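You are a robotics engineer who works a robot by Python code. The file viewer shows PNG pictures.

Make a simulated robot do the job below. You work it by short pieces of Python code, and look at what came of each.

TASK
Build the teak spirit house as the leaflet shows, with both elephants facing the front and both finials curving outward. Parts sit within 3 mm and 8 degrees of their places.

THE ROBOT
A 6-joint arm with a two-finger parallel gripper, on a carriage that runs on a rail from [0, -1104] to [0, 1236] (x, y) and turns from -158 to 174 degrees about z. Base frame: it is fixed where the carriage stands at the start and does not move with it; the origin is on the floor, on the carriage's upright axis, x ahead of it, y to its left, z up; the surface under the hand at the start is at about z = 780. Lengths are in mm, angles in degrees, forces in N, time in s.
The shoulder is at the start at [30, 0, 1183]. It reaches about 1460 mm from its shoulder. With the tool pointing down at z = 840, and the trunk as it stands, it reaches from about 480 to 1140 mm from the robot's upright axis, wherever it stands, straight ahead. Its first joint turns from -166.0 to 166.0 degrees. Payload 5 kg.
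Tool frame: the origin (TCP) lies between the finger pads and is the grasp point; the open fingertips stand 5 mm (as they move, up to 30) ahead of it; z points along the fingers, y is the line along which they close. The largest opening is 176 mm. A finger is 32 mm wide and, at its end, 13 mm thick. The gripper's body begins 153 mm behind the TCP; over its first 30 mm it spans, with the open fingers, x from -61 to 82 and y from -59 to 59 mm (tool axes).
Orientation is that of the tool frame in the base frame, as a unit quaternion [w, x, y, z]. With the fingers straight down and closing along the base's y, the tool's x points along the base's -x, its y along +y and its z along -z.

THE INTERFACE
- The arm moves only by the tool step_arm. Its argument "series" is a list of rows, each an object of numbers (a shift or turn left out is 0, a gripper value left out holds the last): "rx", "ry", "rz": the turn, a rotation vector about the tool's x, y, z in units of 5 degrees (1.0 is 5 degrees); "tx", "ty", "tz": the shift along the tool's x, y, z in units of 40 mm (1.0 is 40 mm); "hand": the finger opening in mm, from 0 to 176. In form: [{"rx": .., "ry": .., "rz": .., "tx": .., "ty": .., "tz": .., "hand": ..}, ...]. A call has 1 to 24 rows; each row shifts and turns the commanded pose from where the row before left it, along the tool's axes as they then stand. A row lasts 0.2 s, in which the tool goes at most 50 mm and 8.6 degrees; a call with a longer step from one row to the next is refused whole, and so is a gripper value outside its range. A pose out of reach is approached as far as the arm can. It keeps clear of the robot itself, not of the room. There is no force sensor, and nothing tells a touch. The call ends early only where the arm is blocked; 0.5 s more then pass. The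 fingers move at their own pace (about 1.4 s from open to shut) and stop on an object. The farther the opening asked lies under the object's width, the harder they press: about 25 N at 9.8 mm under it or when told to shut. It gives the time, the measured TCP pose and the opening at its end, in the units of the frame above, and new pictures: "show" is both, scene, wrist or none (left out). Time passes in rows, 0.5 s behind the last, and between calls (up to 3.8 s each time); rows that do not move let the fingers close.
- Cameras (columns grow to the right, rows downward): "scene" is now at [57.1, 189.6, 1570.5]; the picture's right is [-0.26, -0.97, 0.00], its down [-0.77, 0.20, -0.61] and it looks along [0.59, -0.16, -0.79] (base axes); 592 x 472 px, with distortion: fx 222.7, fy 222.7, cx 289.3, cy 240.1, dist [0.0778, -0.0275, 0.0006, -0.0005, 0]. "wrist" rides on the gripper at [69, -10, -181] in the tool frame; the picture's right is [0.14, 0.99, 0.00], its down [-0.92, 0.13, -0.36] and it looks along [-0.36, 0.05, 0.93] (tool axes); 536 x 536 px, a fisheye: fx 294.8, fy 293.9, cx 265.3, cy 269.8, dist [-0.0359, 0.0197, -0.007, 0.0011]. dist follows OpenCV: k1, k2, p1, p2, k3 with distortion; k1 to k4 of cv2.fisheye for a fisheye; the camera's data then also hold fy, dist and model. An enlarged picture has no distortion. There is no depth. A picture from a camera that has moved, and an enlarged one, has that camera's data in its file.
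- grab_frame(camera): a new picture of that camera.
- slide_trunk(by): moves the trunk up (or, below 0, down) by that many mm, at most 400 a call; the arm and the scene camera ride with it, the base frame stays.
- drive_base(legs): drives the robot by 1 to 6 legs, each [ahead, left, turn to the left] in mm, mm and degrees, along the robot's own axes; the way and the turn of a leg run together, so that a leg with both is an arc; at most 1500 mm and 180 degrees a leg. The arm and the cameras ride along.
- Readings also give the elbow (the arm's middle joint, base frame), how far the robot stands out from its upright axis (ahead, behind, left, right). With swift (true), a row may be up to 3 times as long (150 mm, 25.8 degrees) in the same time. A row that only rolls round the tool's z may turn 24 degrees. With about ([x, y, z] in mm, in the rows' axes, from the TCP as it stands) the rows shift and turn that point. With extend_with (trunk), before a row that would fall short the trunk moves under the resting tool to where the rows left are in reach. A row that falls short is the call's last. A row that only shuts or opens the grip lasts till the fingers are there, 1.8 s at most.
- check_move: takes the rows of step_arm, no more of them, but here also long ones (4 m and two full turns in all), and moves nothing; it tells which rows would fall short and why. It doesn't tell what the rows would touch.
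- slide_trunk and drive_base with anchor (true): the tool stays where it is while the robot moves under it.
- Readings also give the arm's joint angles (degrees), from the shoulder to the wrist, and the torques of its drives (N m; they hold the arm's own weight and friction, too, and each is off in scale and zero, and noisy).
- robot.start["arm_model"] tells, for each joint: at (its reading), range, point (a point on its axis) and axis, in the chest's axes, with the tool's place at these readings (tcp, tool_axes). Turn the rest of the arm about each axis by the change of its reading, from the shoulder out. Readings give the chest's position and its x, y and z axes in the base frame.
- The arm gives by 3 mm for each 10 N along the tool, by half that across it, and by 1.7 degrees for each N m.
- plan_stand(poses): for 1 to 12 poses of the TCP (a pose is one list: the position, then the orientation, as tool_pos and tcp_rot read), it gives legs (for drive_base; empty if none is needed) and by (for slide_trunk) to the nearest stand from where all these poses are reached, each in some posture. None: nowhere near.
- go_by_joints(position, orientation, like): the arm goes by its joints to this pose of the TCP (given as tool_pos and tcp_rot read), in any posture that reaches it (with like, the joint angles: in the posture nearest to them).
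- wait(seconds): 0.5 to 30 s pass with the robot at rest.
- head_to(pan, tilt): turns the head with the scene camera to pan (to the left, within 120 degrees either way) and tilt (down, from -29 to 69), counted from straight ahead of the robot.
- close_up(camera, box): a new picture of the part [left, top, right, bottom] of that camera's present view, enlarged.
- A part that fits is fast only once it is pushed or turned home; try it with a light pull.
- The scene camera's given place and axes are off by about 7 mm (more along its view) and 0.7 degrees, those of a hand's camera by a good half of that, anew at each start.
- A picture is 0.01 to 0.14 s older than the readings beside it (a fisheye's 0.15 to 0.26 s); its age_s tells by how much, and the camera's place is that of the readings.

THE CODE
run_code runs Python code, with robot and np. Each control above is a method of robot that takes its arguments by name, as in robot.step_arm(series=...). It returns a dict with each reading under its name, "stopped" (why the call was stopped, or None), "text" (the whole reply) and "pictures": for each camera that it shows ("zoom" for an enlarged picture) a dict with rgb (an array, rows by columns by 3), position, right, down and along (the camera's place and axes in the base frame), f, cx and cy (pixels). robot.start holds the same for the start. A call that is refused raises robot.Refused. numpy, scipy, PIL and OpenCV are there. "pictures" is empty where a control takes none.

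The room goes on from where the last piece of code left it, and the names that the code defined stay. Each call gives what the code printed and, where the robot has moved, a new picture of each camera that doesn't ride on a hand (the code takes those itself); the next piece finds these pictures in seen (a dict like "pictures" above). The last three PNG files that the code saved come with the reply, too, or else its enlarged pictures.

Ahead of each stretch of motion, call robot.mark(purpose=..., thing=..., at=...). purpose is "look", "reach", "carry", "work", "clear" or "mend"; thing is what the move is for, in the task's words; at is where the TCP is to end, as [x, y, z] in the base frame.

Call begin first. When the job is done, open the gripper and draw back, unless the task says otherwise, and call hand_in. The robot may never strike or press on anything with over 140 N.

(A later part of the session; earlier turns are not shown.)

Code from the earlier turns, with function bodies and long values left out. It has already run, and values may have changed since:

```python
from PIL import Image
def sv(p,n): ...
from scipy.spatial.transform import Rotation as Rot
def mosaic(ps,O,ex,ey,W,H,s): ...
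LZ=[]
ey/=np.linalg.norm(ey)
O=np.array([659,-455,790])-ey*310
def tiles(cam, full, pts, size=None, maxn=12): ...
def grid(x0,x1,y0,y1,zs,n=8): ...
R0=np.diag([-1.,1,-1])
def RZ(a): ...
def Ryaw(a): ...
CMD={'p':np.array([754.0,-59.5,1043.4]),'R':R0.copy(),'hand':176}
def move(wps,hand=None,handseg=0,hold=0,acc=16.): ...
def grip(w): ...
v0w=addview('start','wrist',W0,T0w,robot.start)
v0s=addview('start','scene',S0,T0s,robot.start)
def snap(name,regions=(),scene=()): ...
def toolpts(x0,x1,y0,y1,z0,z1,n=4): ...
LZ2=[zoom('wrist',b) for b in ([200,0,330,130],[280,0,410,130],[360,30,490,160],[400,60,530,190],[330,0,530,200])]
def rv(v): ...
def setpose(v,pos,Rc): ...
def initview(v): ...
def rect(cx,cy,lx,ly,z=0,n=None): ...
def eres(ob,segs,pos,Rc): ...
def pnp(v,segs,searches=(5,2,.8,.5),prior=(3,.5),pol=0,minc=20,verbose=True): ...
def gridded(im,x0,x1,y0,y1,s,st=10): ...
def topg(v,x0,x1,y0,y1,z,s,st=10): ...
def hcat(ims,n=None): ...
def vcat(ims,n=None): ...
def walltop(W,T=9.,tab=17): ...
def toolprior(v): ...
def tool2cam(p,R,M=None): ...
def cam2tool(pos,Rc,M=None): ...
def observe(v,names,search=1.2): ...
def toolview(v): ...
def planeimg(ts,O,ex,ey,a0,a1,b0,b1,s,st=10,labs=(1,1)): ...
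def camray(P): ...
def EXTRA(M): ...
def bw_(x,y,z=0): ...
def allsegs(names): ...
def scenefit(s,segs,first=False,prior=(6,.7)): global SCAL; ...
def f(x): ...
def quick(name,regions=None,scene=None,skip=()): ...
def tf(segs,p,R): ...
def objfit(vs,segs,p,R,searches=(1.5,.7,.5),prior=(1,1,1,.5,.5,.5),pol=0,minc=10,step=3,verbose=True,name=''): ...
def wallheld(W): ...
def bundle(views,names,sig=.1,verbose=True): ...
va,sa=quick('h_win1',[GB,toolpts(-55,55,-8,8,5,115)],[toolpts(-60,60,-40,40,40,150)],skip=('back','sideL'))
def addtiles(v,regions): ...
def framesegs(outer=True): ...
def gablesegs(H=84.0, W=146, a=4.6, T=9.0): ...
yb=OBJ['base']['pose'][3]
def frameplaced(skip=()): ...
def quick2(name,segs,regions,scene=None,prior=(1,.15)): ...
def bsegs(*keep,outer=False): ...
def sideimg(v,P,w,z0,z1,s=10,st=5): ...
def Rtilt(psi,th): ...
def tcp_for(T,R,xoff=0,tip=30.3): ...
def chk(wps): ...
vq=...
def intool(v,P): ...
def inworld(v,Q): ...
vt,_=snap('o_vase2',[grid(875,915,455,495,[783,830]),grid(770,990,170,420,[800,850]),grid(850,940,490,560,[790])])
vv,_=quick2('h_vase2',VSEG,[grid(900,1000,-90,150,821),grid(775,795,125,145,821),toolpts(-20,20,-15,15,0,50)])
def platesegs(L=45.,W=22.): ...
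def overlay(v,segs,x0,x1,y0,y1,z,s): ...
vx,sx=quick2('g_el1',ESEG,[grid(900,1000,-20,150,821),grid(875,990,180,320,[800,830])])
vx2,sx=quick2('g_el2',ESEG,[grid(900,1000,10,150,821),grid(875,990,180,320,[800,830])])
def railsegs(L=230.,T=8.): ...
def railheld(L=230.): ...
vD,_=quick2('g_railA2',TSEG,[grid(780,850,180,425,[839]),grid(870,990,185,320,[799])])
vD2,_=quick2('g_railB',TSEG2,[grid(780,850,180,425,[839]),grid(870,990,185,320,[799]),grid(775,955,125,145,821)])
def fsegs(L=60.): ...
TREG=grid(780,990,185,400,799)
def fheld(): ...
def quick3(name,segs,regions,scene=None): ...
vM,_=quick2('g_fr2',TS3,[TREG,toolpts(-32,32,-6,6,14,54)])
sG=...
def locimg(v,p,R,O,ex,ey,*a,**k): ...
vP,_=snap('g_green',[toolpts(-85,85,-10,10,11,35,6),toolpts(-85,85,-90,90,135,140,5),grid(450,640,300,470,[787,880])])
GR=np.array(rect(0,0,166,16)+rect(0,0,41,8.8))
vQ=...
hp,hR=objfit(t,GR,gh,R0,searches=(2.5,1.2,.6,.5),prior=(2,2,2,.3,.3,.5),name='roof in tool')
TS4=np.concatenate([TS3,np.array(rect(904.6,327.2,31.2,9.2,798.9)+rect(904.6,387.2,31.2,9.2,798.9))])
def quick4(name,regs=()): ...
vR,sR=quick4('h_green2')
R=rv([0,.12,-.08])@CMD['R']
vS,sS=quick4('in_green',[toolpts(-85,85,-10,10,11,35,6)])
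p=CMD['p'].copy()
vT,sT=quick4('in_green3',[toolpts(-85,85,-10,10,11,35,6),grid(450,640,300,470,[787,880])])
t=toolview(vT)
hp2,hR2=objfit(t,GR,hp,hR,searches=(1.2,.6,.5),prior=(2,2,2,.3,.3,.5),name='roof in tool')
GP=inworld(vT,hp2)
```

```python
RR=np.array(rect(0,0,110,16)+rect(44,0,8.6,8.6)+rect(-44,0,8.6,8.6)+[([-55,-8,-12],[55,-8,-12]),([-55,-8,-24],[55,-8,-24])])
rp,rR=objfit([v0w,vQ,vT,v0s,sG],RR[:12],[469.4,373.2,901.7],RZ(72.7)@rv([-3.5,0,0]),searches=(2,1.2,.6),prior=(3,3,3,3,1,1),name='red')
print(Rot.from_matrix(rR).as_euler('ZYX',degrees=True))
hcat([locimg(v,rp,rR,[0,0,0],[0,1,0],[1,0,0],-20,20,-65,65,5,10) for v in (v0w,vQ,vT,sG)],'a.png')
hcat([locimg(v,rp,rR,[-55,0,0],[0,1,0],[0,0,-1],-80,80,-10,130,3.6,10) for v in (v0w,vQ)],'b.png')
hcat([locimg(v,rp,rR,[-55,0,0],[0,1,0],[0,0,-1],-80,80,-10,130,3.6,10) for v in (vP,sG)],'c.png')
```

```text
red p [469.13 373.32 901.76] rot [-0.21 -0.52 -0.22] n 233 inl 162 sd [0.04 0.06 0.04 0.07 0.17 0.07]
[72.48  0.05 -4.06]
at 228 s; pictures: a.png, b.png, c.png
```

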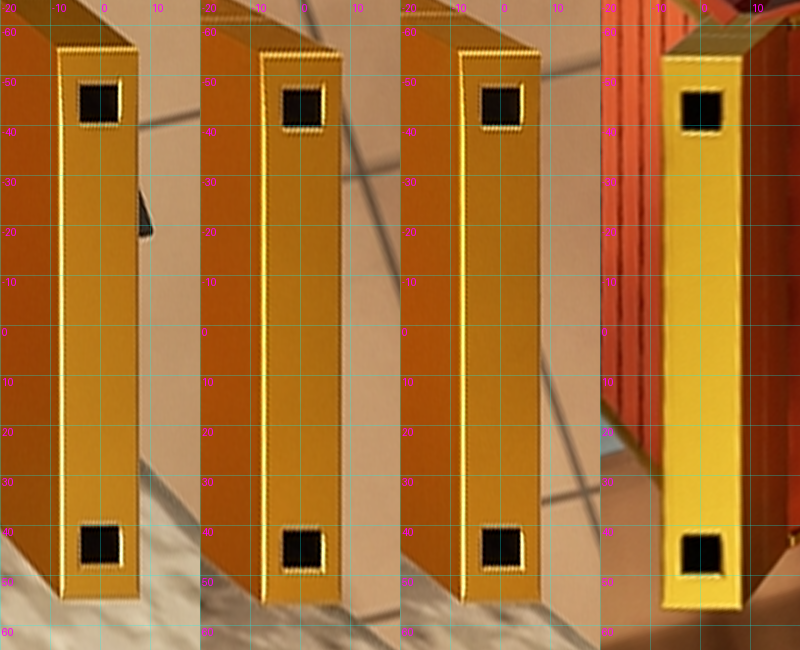

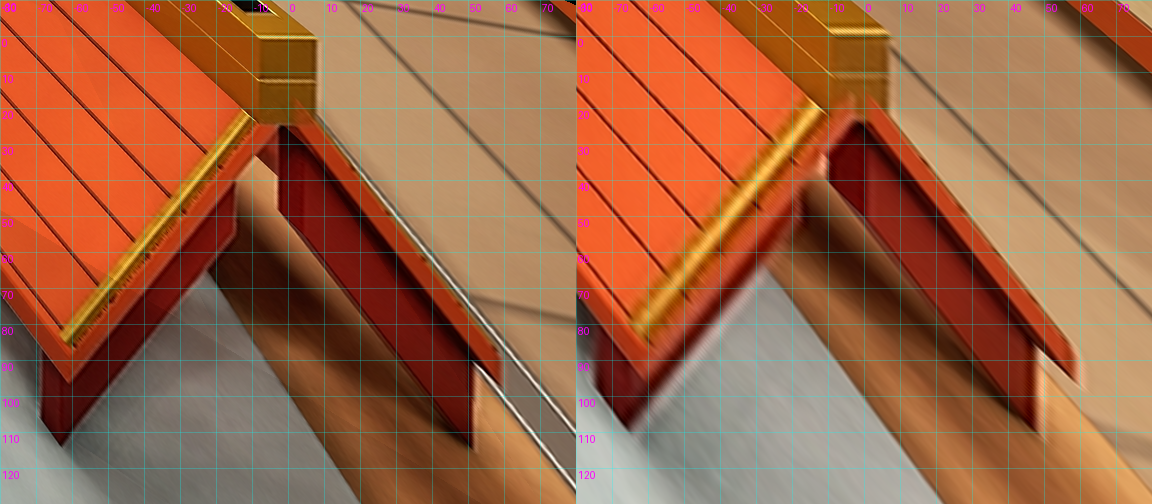

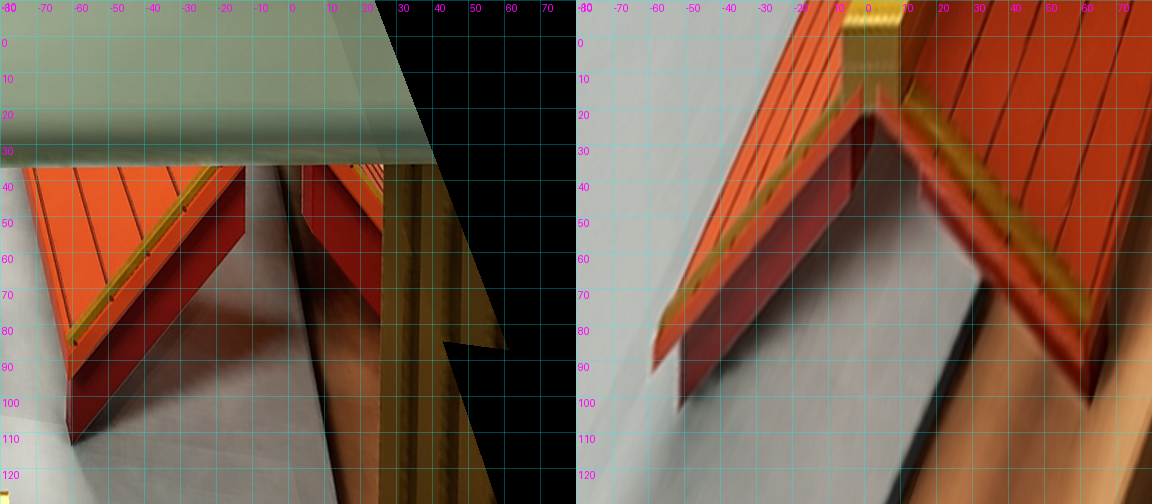

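```python
Rg=rR@R0; g=rp+rR@[0,0,13.3]
p=CMD['p'].copy()
robot.mark(purpose='clear',thing='green roof',at=[round(p[0],1),round(p[1],1),1095])
grip(36)
robot.mark(purpose='reach',thing='red roof',at=list(np.round(g,1)))
g_=g+[1.5,0,0]
move([(p+[0,0,45],CMD['R'],30,15),([640,220,1075],Ryaw(38),48,60),(g_+rR@[0,0,62],Rg,48,25),(g_,Rg,18)],hand=40,handseg=1,hold=2)
vU,_=snap('g_red',[toolpts(-57,57,-10,10,13,37,6),toolpts(-57,57,-62,62,100,105,5)])
initview(vU); setpose(vU,*tool2cam(*toolprior(vU))); vU['tool']=cam2tool(*vU['pose'])
t=toolview(vU); hp,hR=objfit(t,RR[:12],[0,0,13.3],R0,searches=(3,1.2,.6,.5),prior=(2,2,2,.3,.3,.5),name='roof in tool')
sv(vU['full'],'a.png'); vcat([planeimg(t['tiles'],[0,0,13.3],[1,0,0],[0,1,0],-70,70,-20,20,7,10),planeimg(t['tiles'],[0,0,100],[1,0,0],[0,1,0],-80,80,-80,80,5,10)],'b.png')
```

```text
t 228.3 pos [809.2, 27.0, 1051.8] dpos [-1.58  0.96 -0.15] drot [ 0.11 -0.05  0.09] w 35.3 tq [-0.44, -74.64, -3.76, -25.26, 0.37, -0.49, 0.03] 
t 232.4 pos [468.0, 373.6, 915.7] dpos [-1.73 -0.02  0.68] drot [0.06 0.27 0.02] w 39.3 tq [-0.74, -61.44, -3.6, -12.47, 0.33, -0.52, -0.1] 
roof in tool p [-0.51 -0.22 14.53] rot [ 0.06 -0.06 -0.07] n 42 inl 27 sd [0.07 0.03 0.35 0.29 0.28 0.06]
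at 232 s; pictures: scene, a.png, b.png
```

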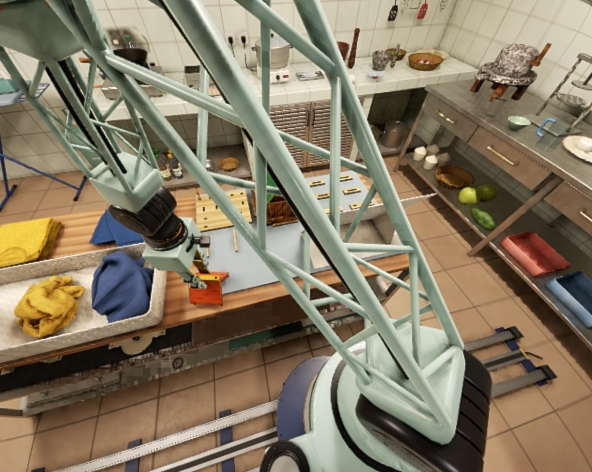

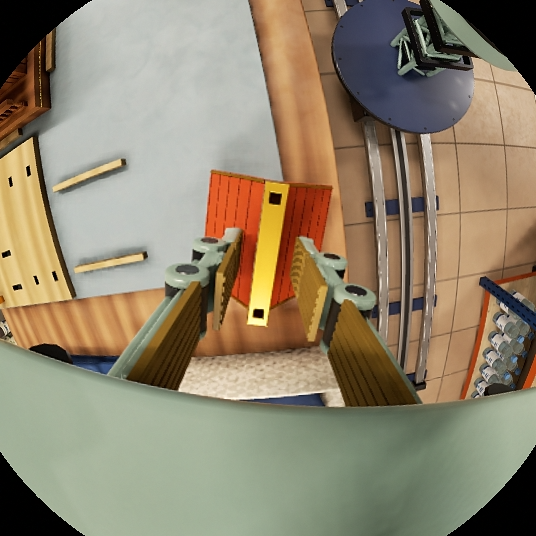

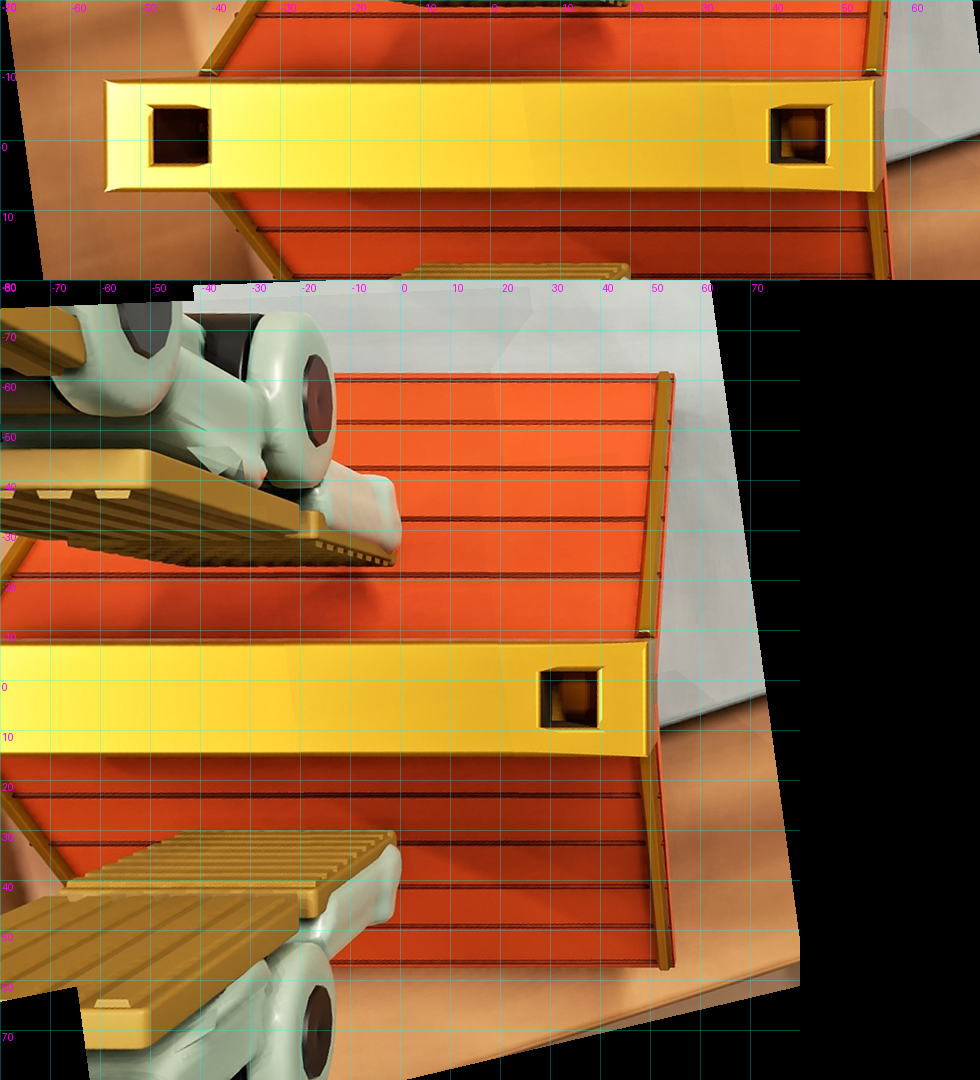

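```python
move([(CMD['p']+CMD['R']@[0,-.45,0],CMD['R']@rv([.8,0,0]),4)],hand=28)
grip(0)
rh=np.array([-.3,0,13.9]); Rb=Ryaw(yb-.1)
seat=GP+[0,0,26+13.9]
robot.mark(purpose='carry',thing='red roof',at=list(np.round(seat,1)))
p=CMD['p'].copy()
r=move([(p+[0,0,20],CMD['R'],12,8),(p+[15,-15,100],Ryaw(70),40)])
assert r['gripper_width']>13
h=seat+[1.2,-1.5,28]
move([([640,200,1190],Ryaw(30),48,60),(h+[-6,8,82],Rb,48,30),(h,Rb,22)],hold=2)
vV,sV=quick4('h_red',[toolpts(-57,57,-10,10,13,37,6),toolpts(-57,57,-62,62,100,105,5),grid(722,897,-62,116,[920,1043])])
t=toolview(vV); hp,hR=objfit(t,RR[:12],rh,R0,searches=(2,1.2,.6,.5),prior=(2,2,2,.3,.3,.5),name='roof in tool')
print('red top',inworld(vV,hp),'green',GP)
sv(vV['full'],'a.png'); sv(sV['tiles'][0],'c.png')
vcat([topg(vV,715,765,0,55,1042.6,10,5),planeimg(t['tiles'],[0,0,100],[1,0,0],[0,1,0],-80,100,-80,80,4,10)],'b.png')
```

```text
t 233.1 pos [468.6, 372.2, 916.5] dpos [-1.56 -1.28  1.44] drot [0.15 0.08 0.03] w 27.6 tq [-0.45, -61.86, -3.68, -11.65, 0.55, -0.49, -0.36] 
t 233.9 pos [468.8, 372.2, 916.5] dpos [-1.36 -1.28  1.44] drot [ 0.22 -0.02  0.03] w 16.1 tq [-0.87, -61.52, -3.55, -11.69, 0.41, -0.48, -0.01] 
t 235.5 pos [483.9, 358.6, 1017.0] dpos [-1.26  0.12  1.94] drot [ 0.2  -0.28  0.37] w 16.1 tq [-2.01, -55.95, -3.45, -18.32, 0.41, -0.56, -0.26] 
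t 239.5 pos [809.7, 25.1, 1109.3] dpos [-0.89 -0.75 -1.24] drot [ 0.23 -0.    0.09] w 16.1 tq [-1.22, -73.67, -3.91, -28.68, 0.34, -0.46, 0.01] 
h_red wrist d [ 0.22  0.4   0.38 -0.04  0.15  0.07] n 152 inl 128 med 0.069
tool [ 809.53   26.23 1110.28] d [-1.07  0.38 -0.25] [0.05 0.15 0.19]
roof in tool p [-0.84  0.14 14.91] rot [ 0.03 -0.28  0.37] n 40 inl 22 sd [0.09 0.04 0.39 0.3  0.28 0.06]
red top [ 810.33   26.39 1095.37] green [ 809.39   27.35 1042.64]
at 239 s; pictures: scene, a.png, c.png, b.png
```

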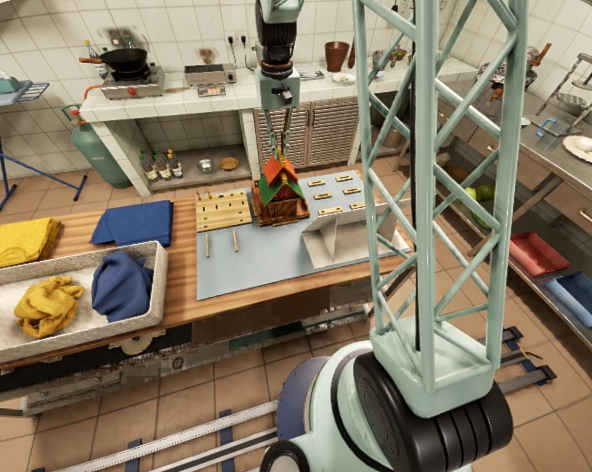

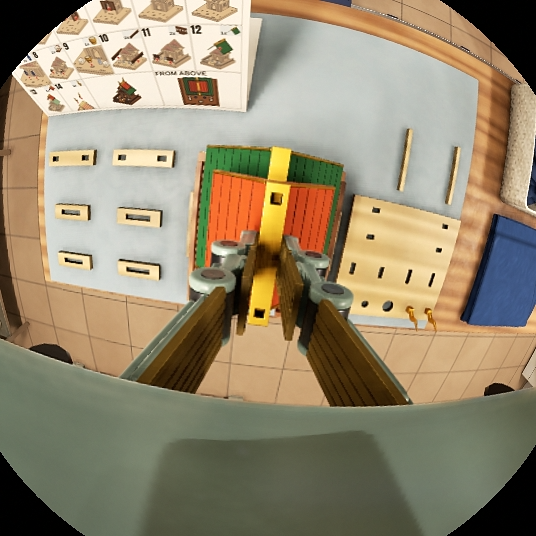

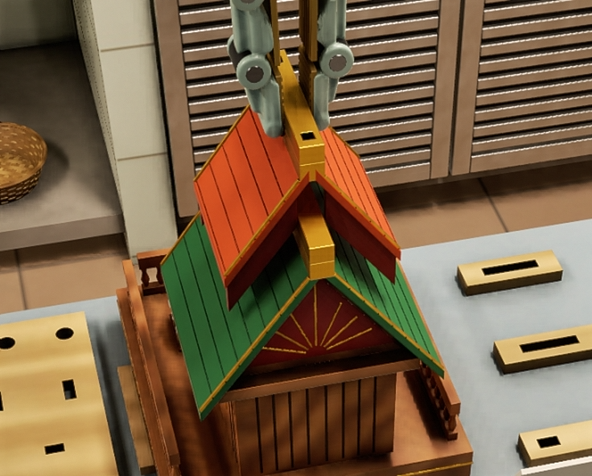

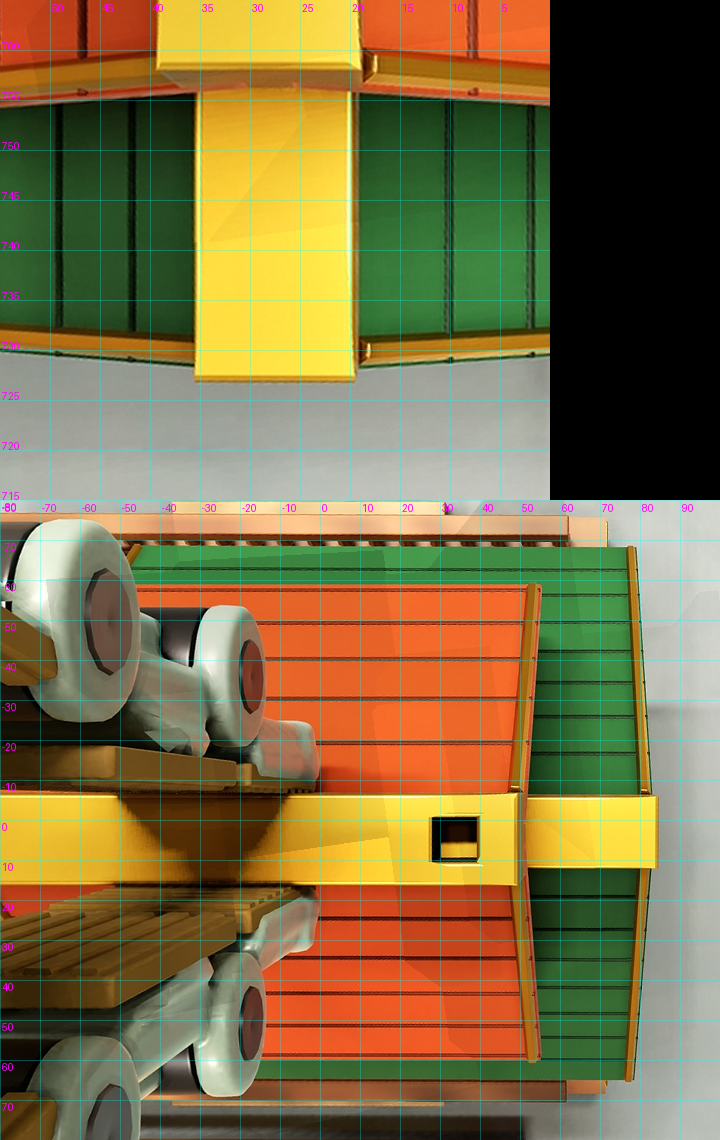

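```python
robot.mark(purpose='work',thing='red roof',at=list(np.round(seat,1)))
rh=np.array([-.2,.2,14.])
p=CMD['p']+[.1,.85,0]; R=CMD['R']
move([(p+[0,0,-4],R,4,2),(p+[0,0,-15],R,4)],hold=2)
GE=np.array([([-83,-8,0],[-83,8,0]),([-83,8,0],[-60,8,0]),([-83,-8,0],[-60,-8,0])],float)
vW,sW=quick4('h_red2',[toolpts(-57,57,-10,10,13,37,6),grid(722,760,15,40,[1043])])
print('red top',inworld(vW,rh))
hcat([topg(vW,715,765,0,55,1042.6,10,5),planeimg(sW['tiles'],[754.8,0,0],[0,-1,0],[0,0,-1],-100,45,-1100,-950,4,10,labs=(-1,-1))],'b.png')
```

```text
t 240.7 pos [808.5, 25.7, 1097.2] dpos [-2.19 -1.    1.66] drot [ 0.23 -0.    0.09] w 16.1 tq [-0.14, -73.38, -3.01, -28.04, 0.44, -0.27, -0.14] 
h_red2 wrist d [ 0.15  0.31  0.21 -0.07  0.1   0.08] n 152 inl 126 med 0.088
tool [ 809.23   26.6  1096.76] d [-1.47 -0.1   1.22] [0.02 0.05 0.2 ]
red top [ 809.41   26.81 1082.76]
at 241 s; pictures: scene, b.png
```

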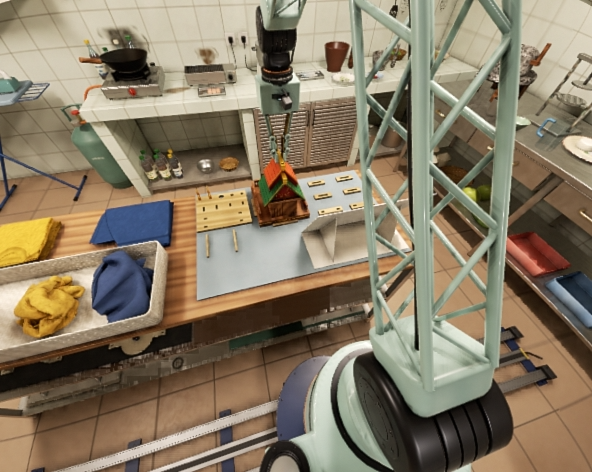

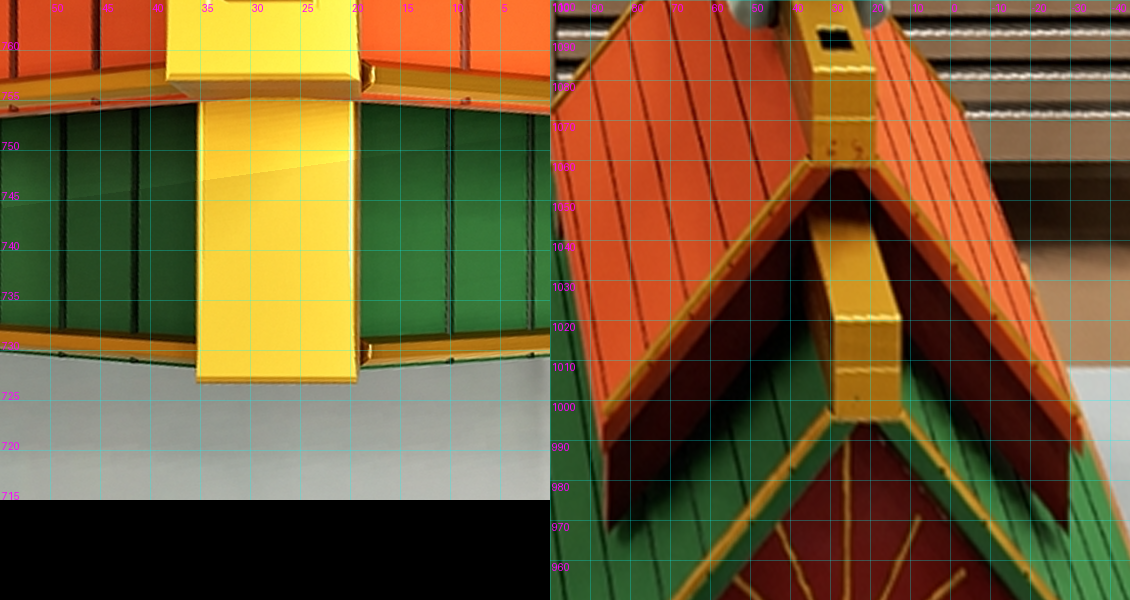

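```python
p=CMD['p']+[.3,.45,0]; R=CMD['R']
move([(p+[0,0,-1.5],R,2,.5),(p+[0,0,-13],R,3)],hold=2)
vX,sX=quick4('in_red',[toolpts(-57,57,-10,10,13,37,6),grid(722,760,15,40,[1043])])
print('red top',inworld(vX,rh))
hcat([topg(vX,715,765,0,55,1042.6,10,5),planeimg(sX['tiles'],[754.8,0,0],[0,-1,0],[0,0,-1],-100,45,-1100,-940,4,10,labs=(-1,-1))],'b.png')
```

```text
t 242.2 pos [810.2, 27.0, 1090.9] dpos [-0.79 -0.15  8.36] drot [ 0.23 -0.11  0.09] w 16.1 tq [0.73, -55.54, -3.62, -17.56, -0.04, -0.68, -0.09] 
in_red wrist d [-0.42  0.11  3.19  0.    0.07  0.11] n 152 inl 132 med 0.088
tool [ 809.75   27.62 1091.25] d [-1.25  0.47  8.72] [ 0.15 -0.07  0.22]
red top [ 809.96   27.86 1077.25]
at 242 s; pictures: scene, b.png
```

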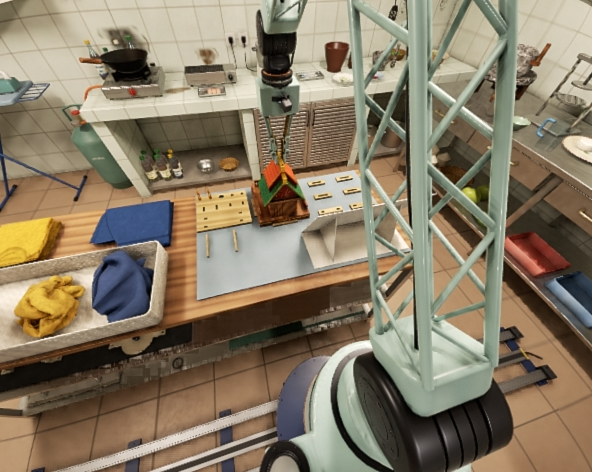

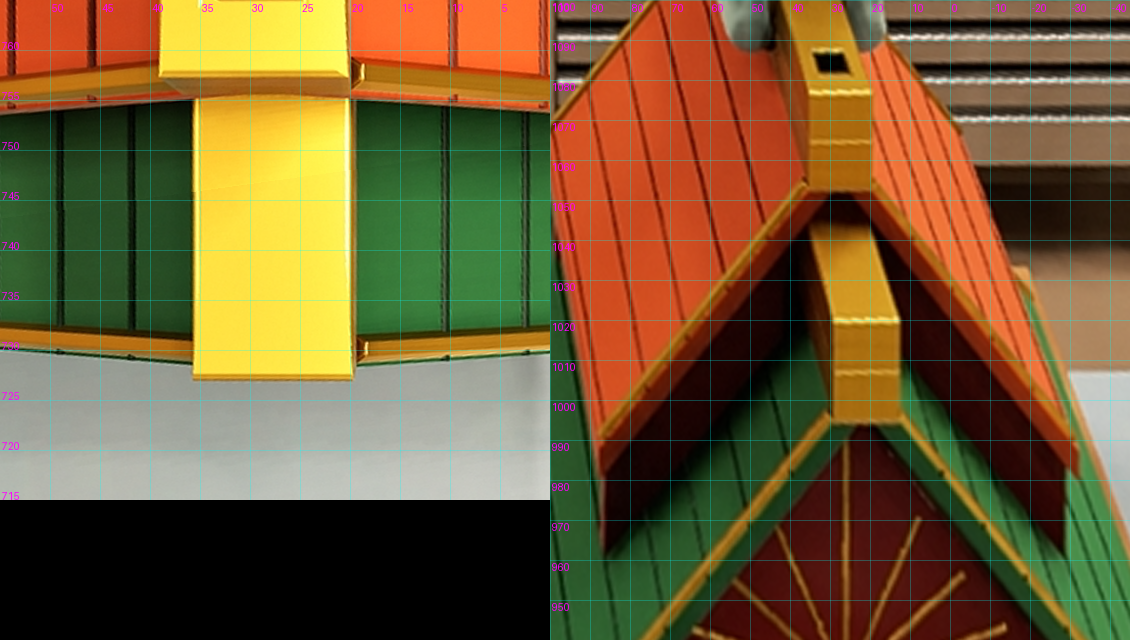

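```python
move([(CMD['p']+[0,0,7],CMD['R'],4)],hold=2)
vY,sY=quick4('in_red2',[toolpts(-57,57,-10,10,13,37,6),grid(722,760,15,40,[1043])]); RP=inworld(vY,rh); print('red top',RP)
hcat([planeimg(v['tiles'],[0,352.3,0],[1,0,0],[0,0,-1],955,1005,-885,-790,6,5,labs=(1,-1)) for v in (vt,vv,vx,vq)],'a.png')
hcat([topg(v,955,1000,335,410,815,6,5) for v in (vx2,vD,vM)],'b.png')
W=robot.grab_frame(camera='wrist')['pictures']['wrist']
Lp=np.array([O+np.array([0,1,0])*a+ey*b for a in np.linspace(85,430,12) for b in np.linspace(212,305,5)])
LZ3=tiles('wrist',W,Lp,size=70)
Image.fromarray(mosaic(LZ+LZ2+LZ3,O+ey*212+[0,80,0],[0,1,0],ey,345*5,95*5,5)).save('c.png')
```

```text
t 243.1 pos [810.2, 26.8, 1091.1] dpos [-0.79 -0.35  1.56] drot [ 0.23 -0.11  0.09] w 16.1 tq [0.41, -67.81, -3.43, -23.93, 0.0, -0.52, -0.05] 
in_red2 wrist d [-0.41  0.01  0.84  0.02  0.07  0.12] n 152 inl 131 med 0.09
tool [ 809.8    27.47 1091.34] d [-1.2   0.32  1.8 ] [ 0.17 -0.06  0.24]
red top [ 810.01   27.71 1077.34]
at 243 s; pictures: scene, a.png, b.png, c.png
```

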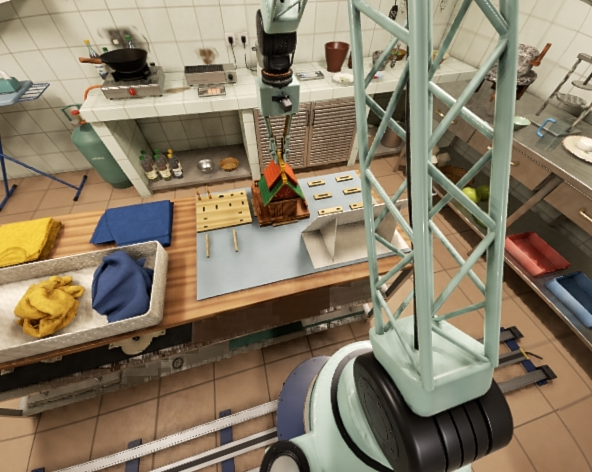

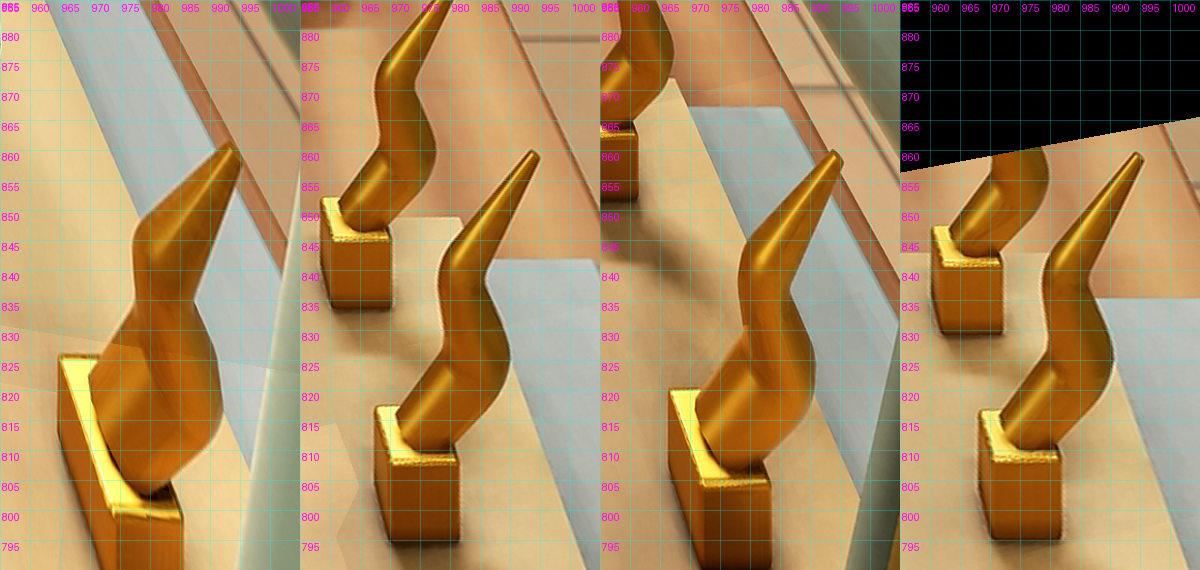

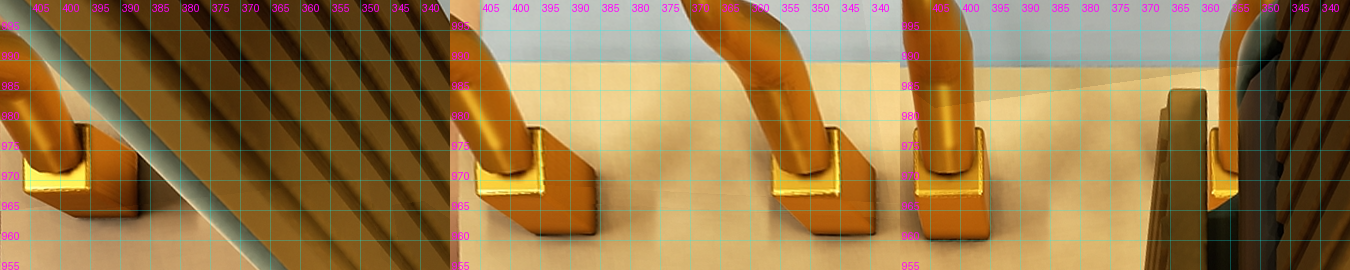

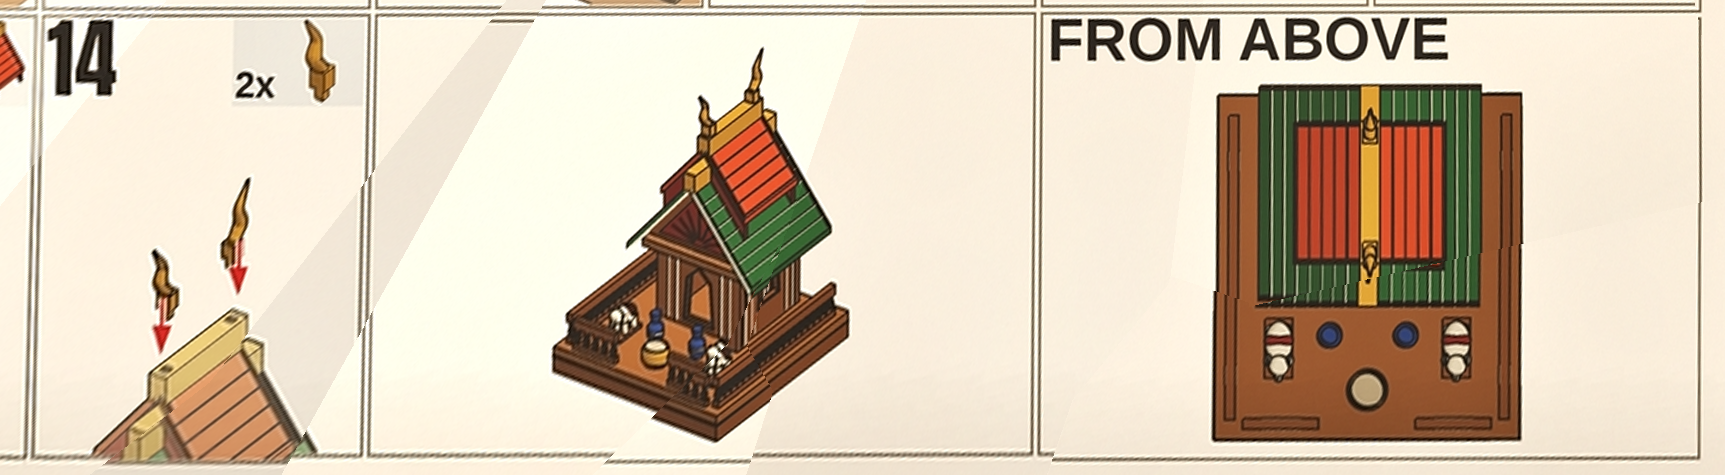

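```python
FB=np.array([([-5.5,-5.5,0],[-5.5,5.5,0]),([-5.5,-5.5,0],[5.5,-5.5,0]),([-5.5,5.5,0],[5.5,5.5,0])],float)
FIN=[objfit([vD,vD2,vM,vx2,vv,va],FB,[974.7,y,813.5],np.eye(3),searches=(1.2,.8,.5),prior=(2,2,2,.01,.01,.3),name='finial',step=2)[0] for y in (352.3,402.3)]
p=CMD['p'].copy()
robot.mark(purpose='clear',thing='red roof',at=[round(p[0],1),round(p[1],1),1125])
grip(32)
g=np.array([974.7,352.3,832.8]); Rg=Ryaw(-.1)
robot.mark(purpose='reach',thing='finial',at=list(np.round(g,1)))
g_=g+[1.2,-.5,0]
move([(p+[0,0,36],CMD['R'],30,12),([885,175,1090],Rg,48,60),(g_+[0,0,85],Rg,48,15),(g_+[0,0,32],Rg,20,0),(g_,Rg,14)],hand=23,handseg=2,hold=2)
vZ,_=quick2('g_fin1',TS4,[TREG,grid(960,1000,340,410,[799,860])])
t=toolview(vZ); print('block top in tool',intool(vZ,[974.7,352.3,813.5]))
sv(vZ['full'],'a.png'); planeimg(t['tiles'],[0,0,19.3],[1,0,0],[0,1,0],-40,30,-15,15,16,5).save('b.png')
```

```text
finial p [974.52 352.55 812.5 ] rot [-0.  -0.   0.3] n 47 inl 32 sd [0.06 0.07 0.09 0.01 0.01 0.28]
finial p [974.67 402.77 812.22] rot [-0.   -0.    0.33] n 62 inl 40 sd [0.05 0.05 0.08 0.01 0.01 0.27]
t 243.9 pos [810.3, 24.5, 1088.7] dpos [-0.69 -2.65 -0.84] drot [ 0.23 -0.11  0.09] w 31.6 tq [-0.69, -72.93, -3.07, -26.29, 0.3, -0.36, -0.06] 
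t 247.9 pos [976.0, 351.9, 832.0] dpos [ 0.1  0.1 -0.8] drot [ 0.11 -0.   -0.01] w 23.8 tq [-0.56, -100.26, -3.8, -27.57, 0.3, -0.41, -0.05] 
g_fin1 wrist d [-0.72 -0.35 -0.27  0.    0.05  0.05] n 103 inl 99 med 0.057
tool [974.73 351.89 832.04] d [-1.17  0.09 -0.76] rot [0.05 0.02 0.17]
block top in tool [ 0.02  0.39 18.54]
at 248 s; pictures: scene, a.png, b.png
```

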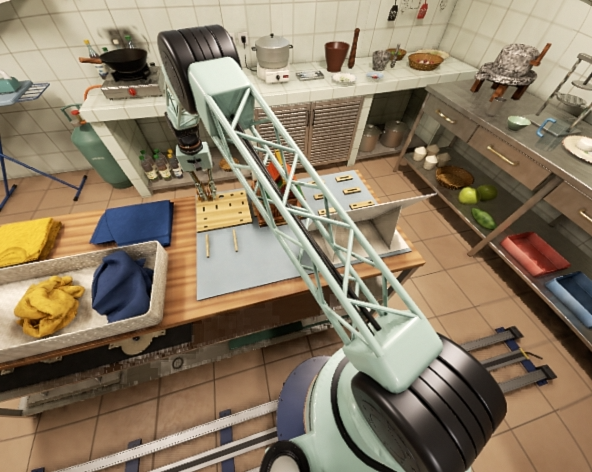

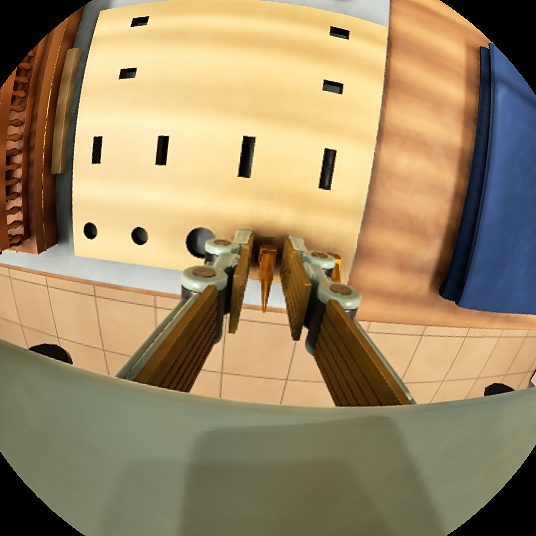

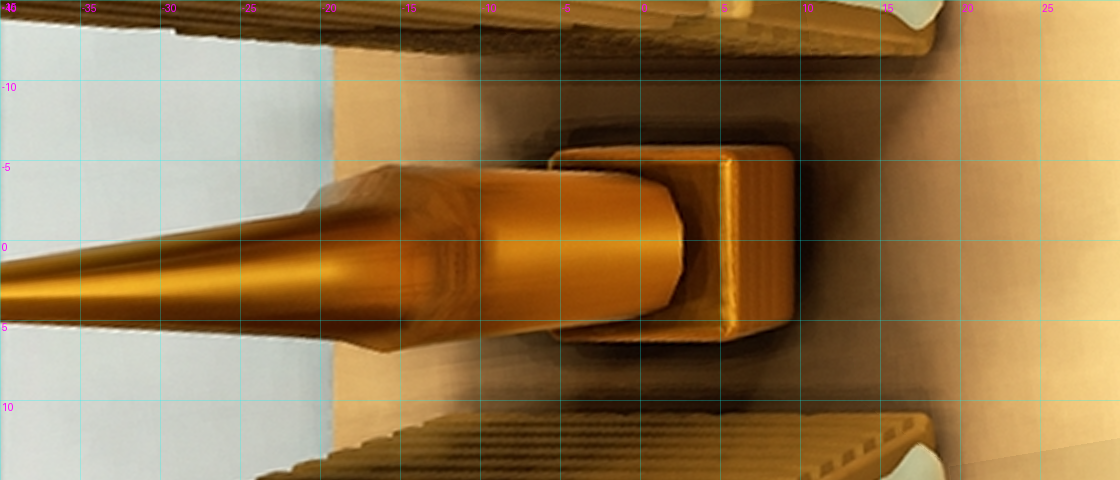

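```python
grip(0)
fb=np.array([.2,0,33.1]); Rb=Ryaw(yb-.1)
seat=RP+[44,0,0]-Rb@fb
robot.mark(purpose='carry',thing='finial',at=list(np.round(seat,1)))
p=CMD['p'].copy(); h=seat+[1.2,-.8,17]
r=move([(p+[0,0,14],CMD['R'],4,0),(p+[0,-2,50],CMD['R'],25)])
assert r['gripper_width']>9 and abs(r['tool_pos'][2]-CMD['p'][2])<2.5
move([([900,150,1120],Rb,48,60),(h+[2,12,16],Rb,40,12),(h,Rb,12)],hold=2)
va3,sa3=quick4('h_fin1',[grid(725,895,15,40,[1043,1077]),toolpts(-20,20,-10,10,10,50)])
RR2=RR[:12]
rp2,rR2=objfit(va3,RR2,RP,np.eye(3),searches=(1.5,.8,.5),prior=(2,2,.3,.1,.1,.3),name='red')
t=toolview(va3); zb=va3['tool'][0][2]-RP[2]; print(zb,'block',inworld(va3,fb),'hole',rp2+rR2@[44,0,0])
sv(va3['full'],'a.png'); vcat([planeimg(t['tiles'],[0,0,19.3],[1,0,0],[0,1,0],-30,30,-15,15,16,5),planeimg(t['tiles'],[0,0,zb],[1,0,0],[0,1,0],-20,105,-15,15,10,5)],'b.png'); sv(sa3['tiles'][0],'c.png')
```

```text
t 248.7 pos [976.0, 351.9, 831.9] dpos [ 0.1  0.1 -0.9] drot [ 0.11 -0.   -0.01] w 12.1 tq [-0.98, -99.48, -3.85, -27.96, 0.44, -0.42, -0.15] 
t 250.5 pos [975.1, 349.8, 883.4] dpos [-0.8  0.   0.6] drot [ 0.11 -0.   -0.01] w 12.1 tq [-1.05, -98.45, -3.2, -28.52, 0.35, -0.55, -0.08] 
t 254.0 pos [855.2, 27.1, 1126.3] dpos [-0.21  0.19 -1.14] drot [ 0.11 -0.    0.09] w 12.1 tq [-0.51, -76.74, -3.47, -29.15, 0.46, -0.46, -0.13] 
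h_fin1 wrist d [-1.51  1.93  0.38 -0.02 -0.04  0.05] n 164 inl 137 med 0.055
tool [ 853.78   29.77 1127.5 ] d [-1.63  2.86  0.06] [ 0.04 -0.12  0.16]
red p [ 809.3    27.77 1077.28] rot [-0.    0.   -0.26] n 37 inl 21 sd [0.05 0.04 0.19 0.1  0.1  0.06]
50.164313926714385 block [ 853.65   29.79 1094.4 ] hole [ 853.3    27.57 1077.28]
at 254 s; pictures: scene, a.png, b.png, c.png
```

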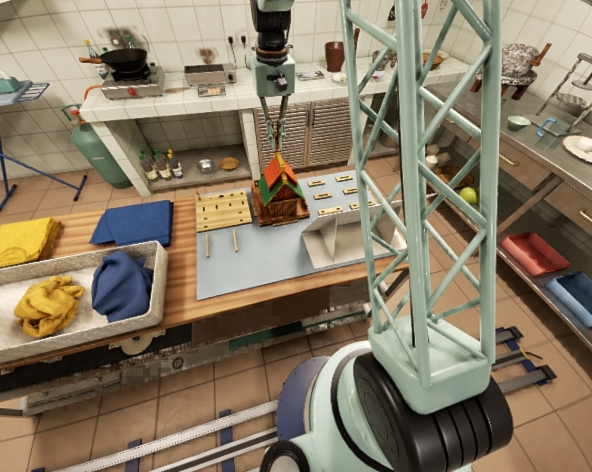

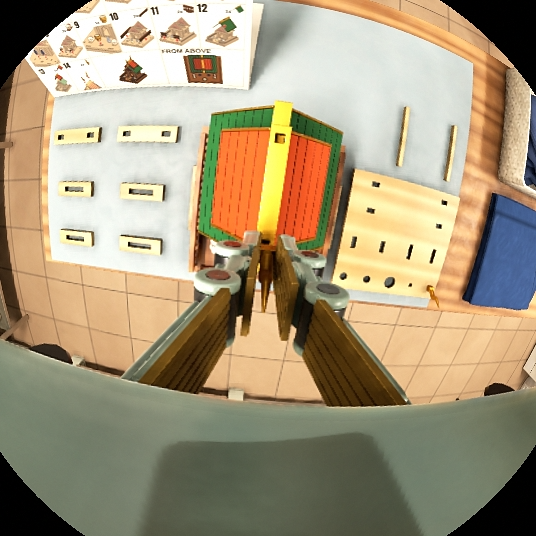

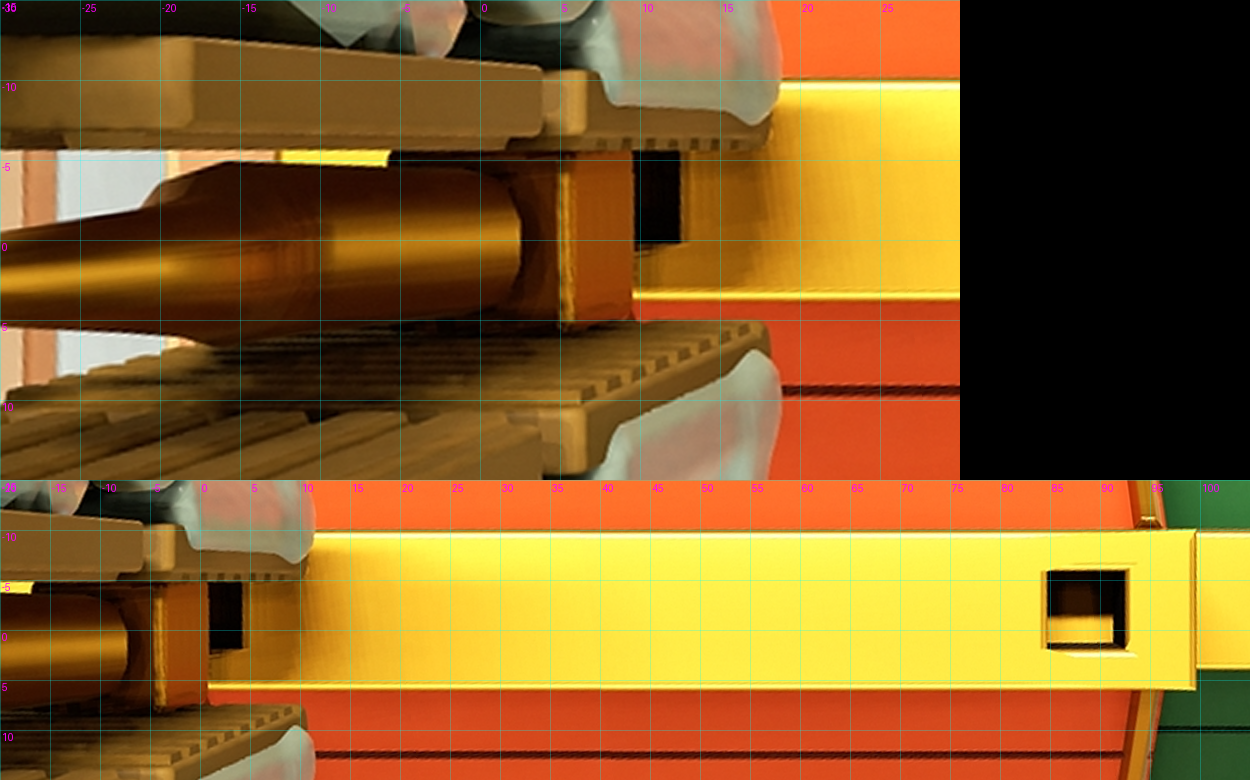

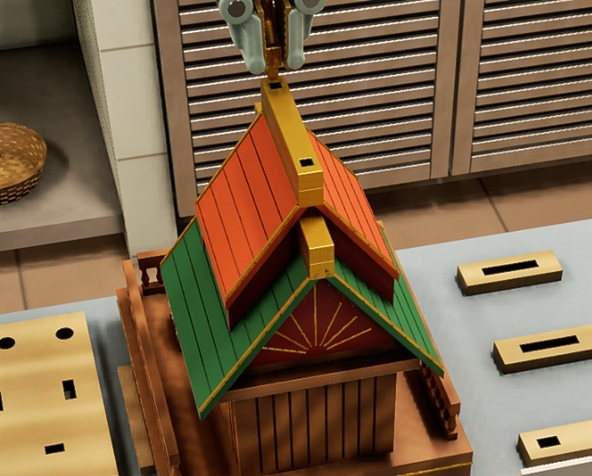

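```python
robot.mark(purpose='work',thing='finial',at=list(np.round(seat,1)))
move([(CMD['p']+[-.4,-1.7,-3],CMD['R'],2.5)],hold=2)
va4,sa4=quick4('h_fin1b',[grid(725,895,15,40,[1043,1077])])
t=toolview(va4); zb=va4['tool'][0][2]-RP[2]; print(zb)
vcat([planeimg(t['tiles'],[0,0,zb],[1,0,0],[0,1,0],-10,105,-12,12,11,5),planeimg(sa4['tiles'],[849.5,0,0],[0,-1,0],[0,0,-1],-55,0,-1115,-1065,9,5,labs=(-1,-1))],'b.png')
```

```text
t 254.8 pos [854.0, 26.3, 1124.8] dpos [-1.01  1.09  0.36] drot [ 0.11 -0.   -0.02] w 12.1 tq [-1.28, -76.19, -3.59, -28.6, 0.33, -0.48, -0.07] 
h_fin1b wrist d [-0.79  0.88 -0.12 -0.02  0.03  0.05] n 164 inl 132 med 0.06
tool [ 853.63   26.89 1124.78] d [-1.39  1.68  0.34] [ 0.04 -0.04  0.16]
47.4401737564358
at 255 s; pictures: scene, b.png
```

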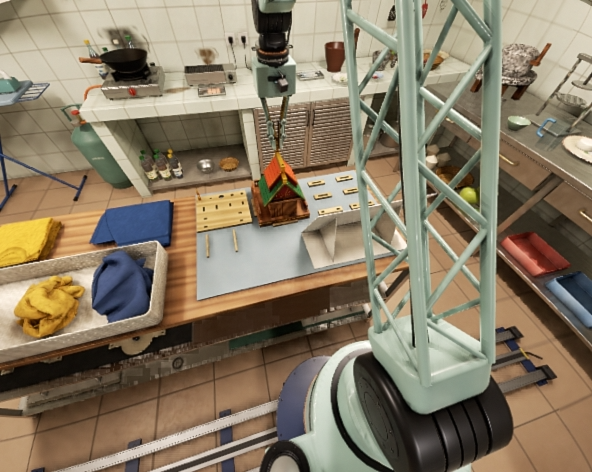

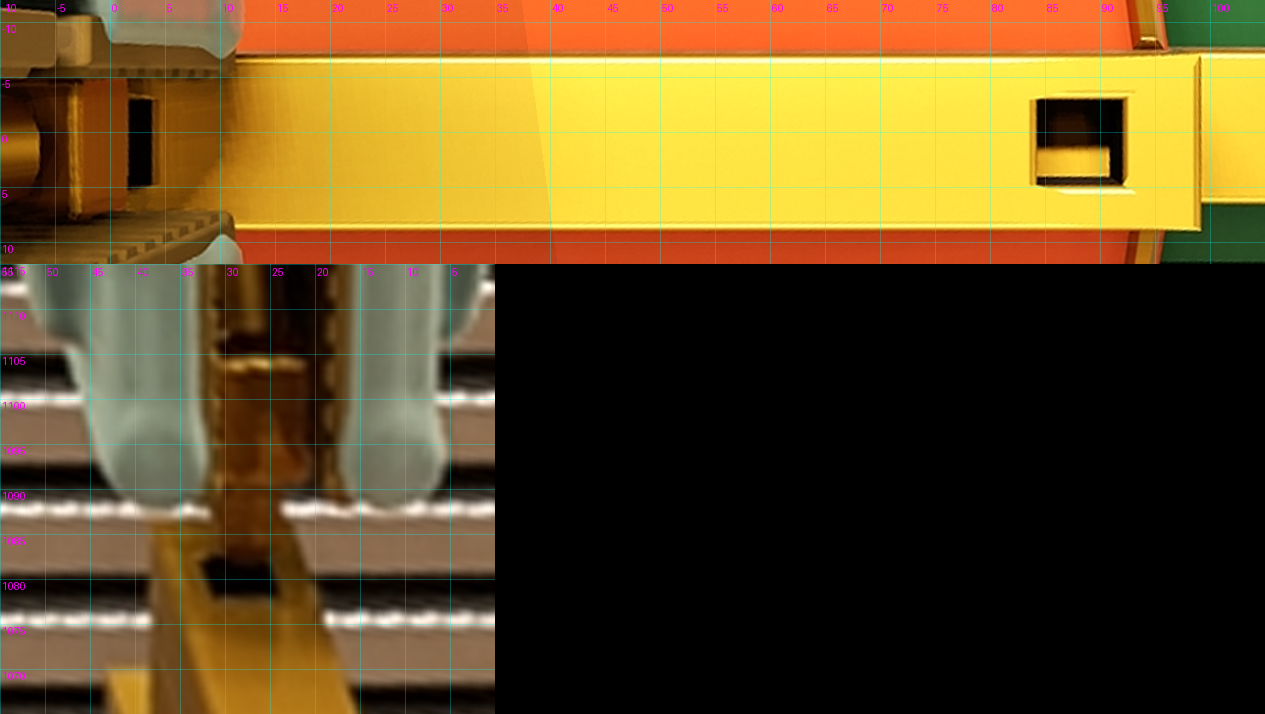

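```python
p=CMD['p']+[0,.75,0]
move([(p+[0,0,-1.5],CMD['R'],1.5,.5),(p+[0,0,-15.6],CMD['R'],3)],hold=2)
va5,sa5=quick4('in_fin1',[grid(725,895,15,40,[1043,1077])])
t=toolview(va5); zb=va5['tool'][0][2]-RP[2]; print(zb)
vcat([planeimg(t['tiles'],[0,0,zb],[1,0,0],[0,1,0],-10,105,-12,12,11,5),planeimg(sa5['tiles'],[847.5,0,0],[0,-1,0],[0,0,-1],-55,0,-1115,-1065,9,5,labs=(-1,-1))],'b.png')
```

```text
t 256.5 pos [854.5, 25.8, 1111.7] dpos [-0.51 -0.16  2.86] drot [ 0.11 -0.   -0.02] w 12.1 tq [-0.45, -71.92, -3.43, -26.43, 0.43, -0.69, -0.08] 
in_fin1 wrist d [-1.35  1.2   0.6  -0.07 -0.1   0.09] n 164 inl 149 med 0.072
tool [ 853.72   27.27 1111.42] d [-1.29  1.31  2.58] [-0.02 -0.15  0.15]
34.07999191890394
at 257 s; pictures: scene, b.png
```

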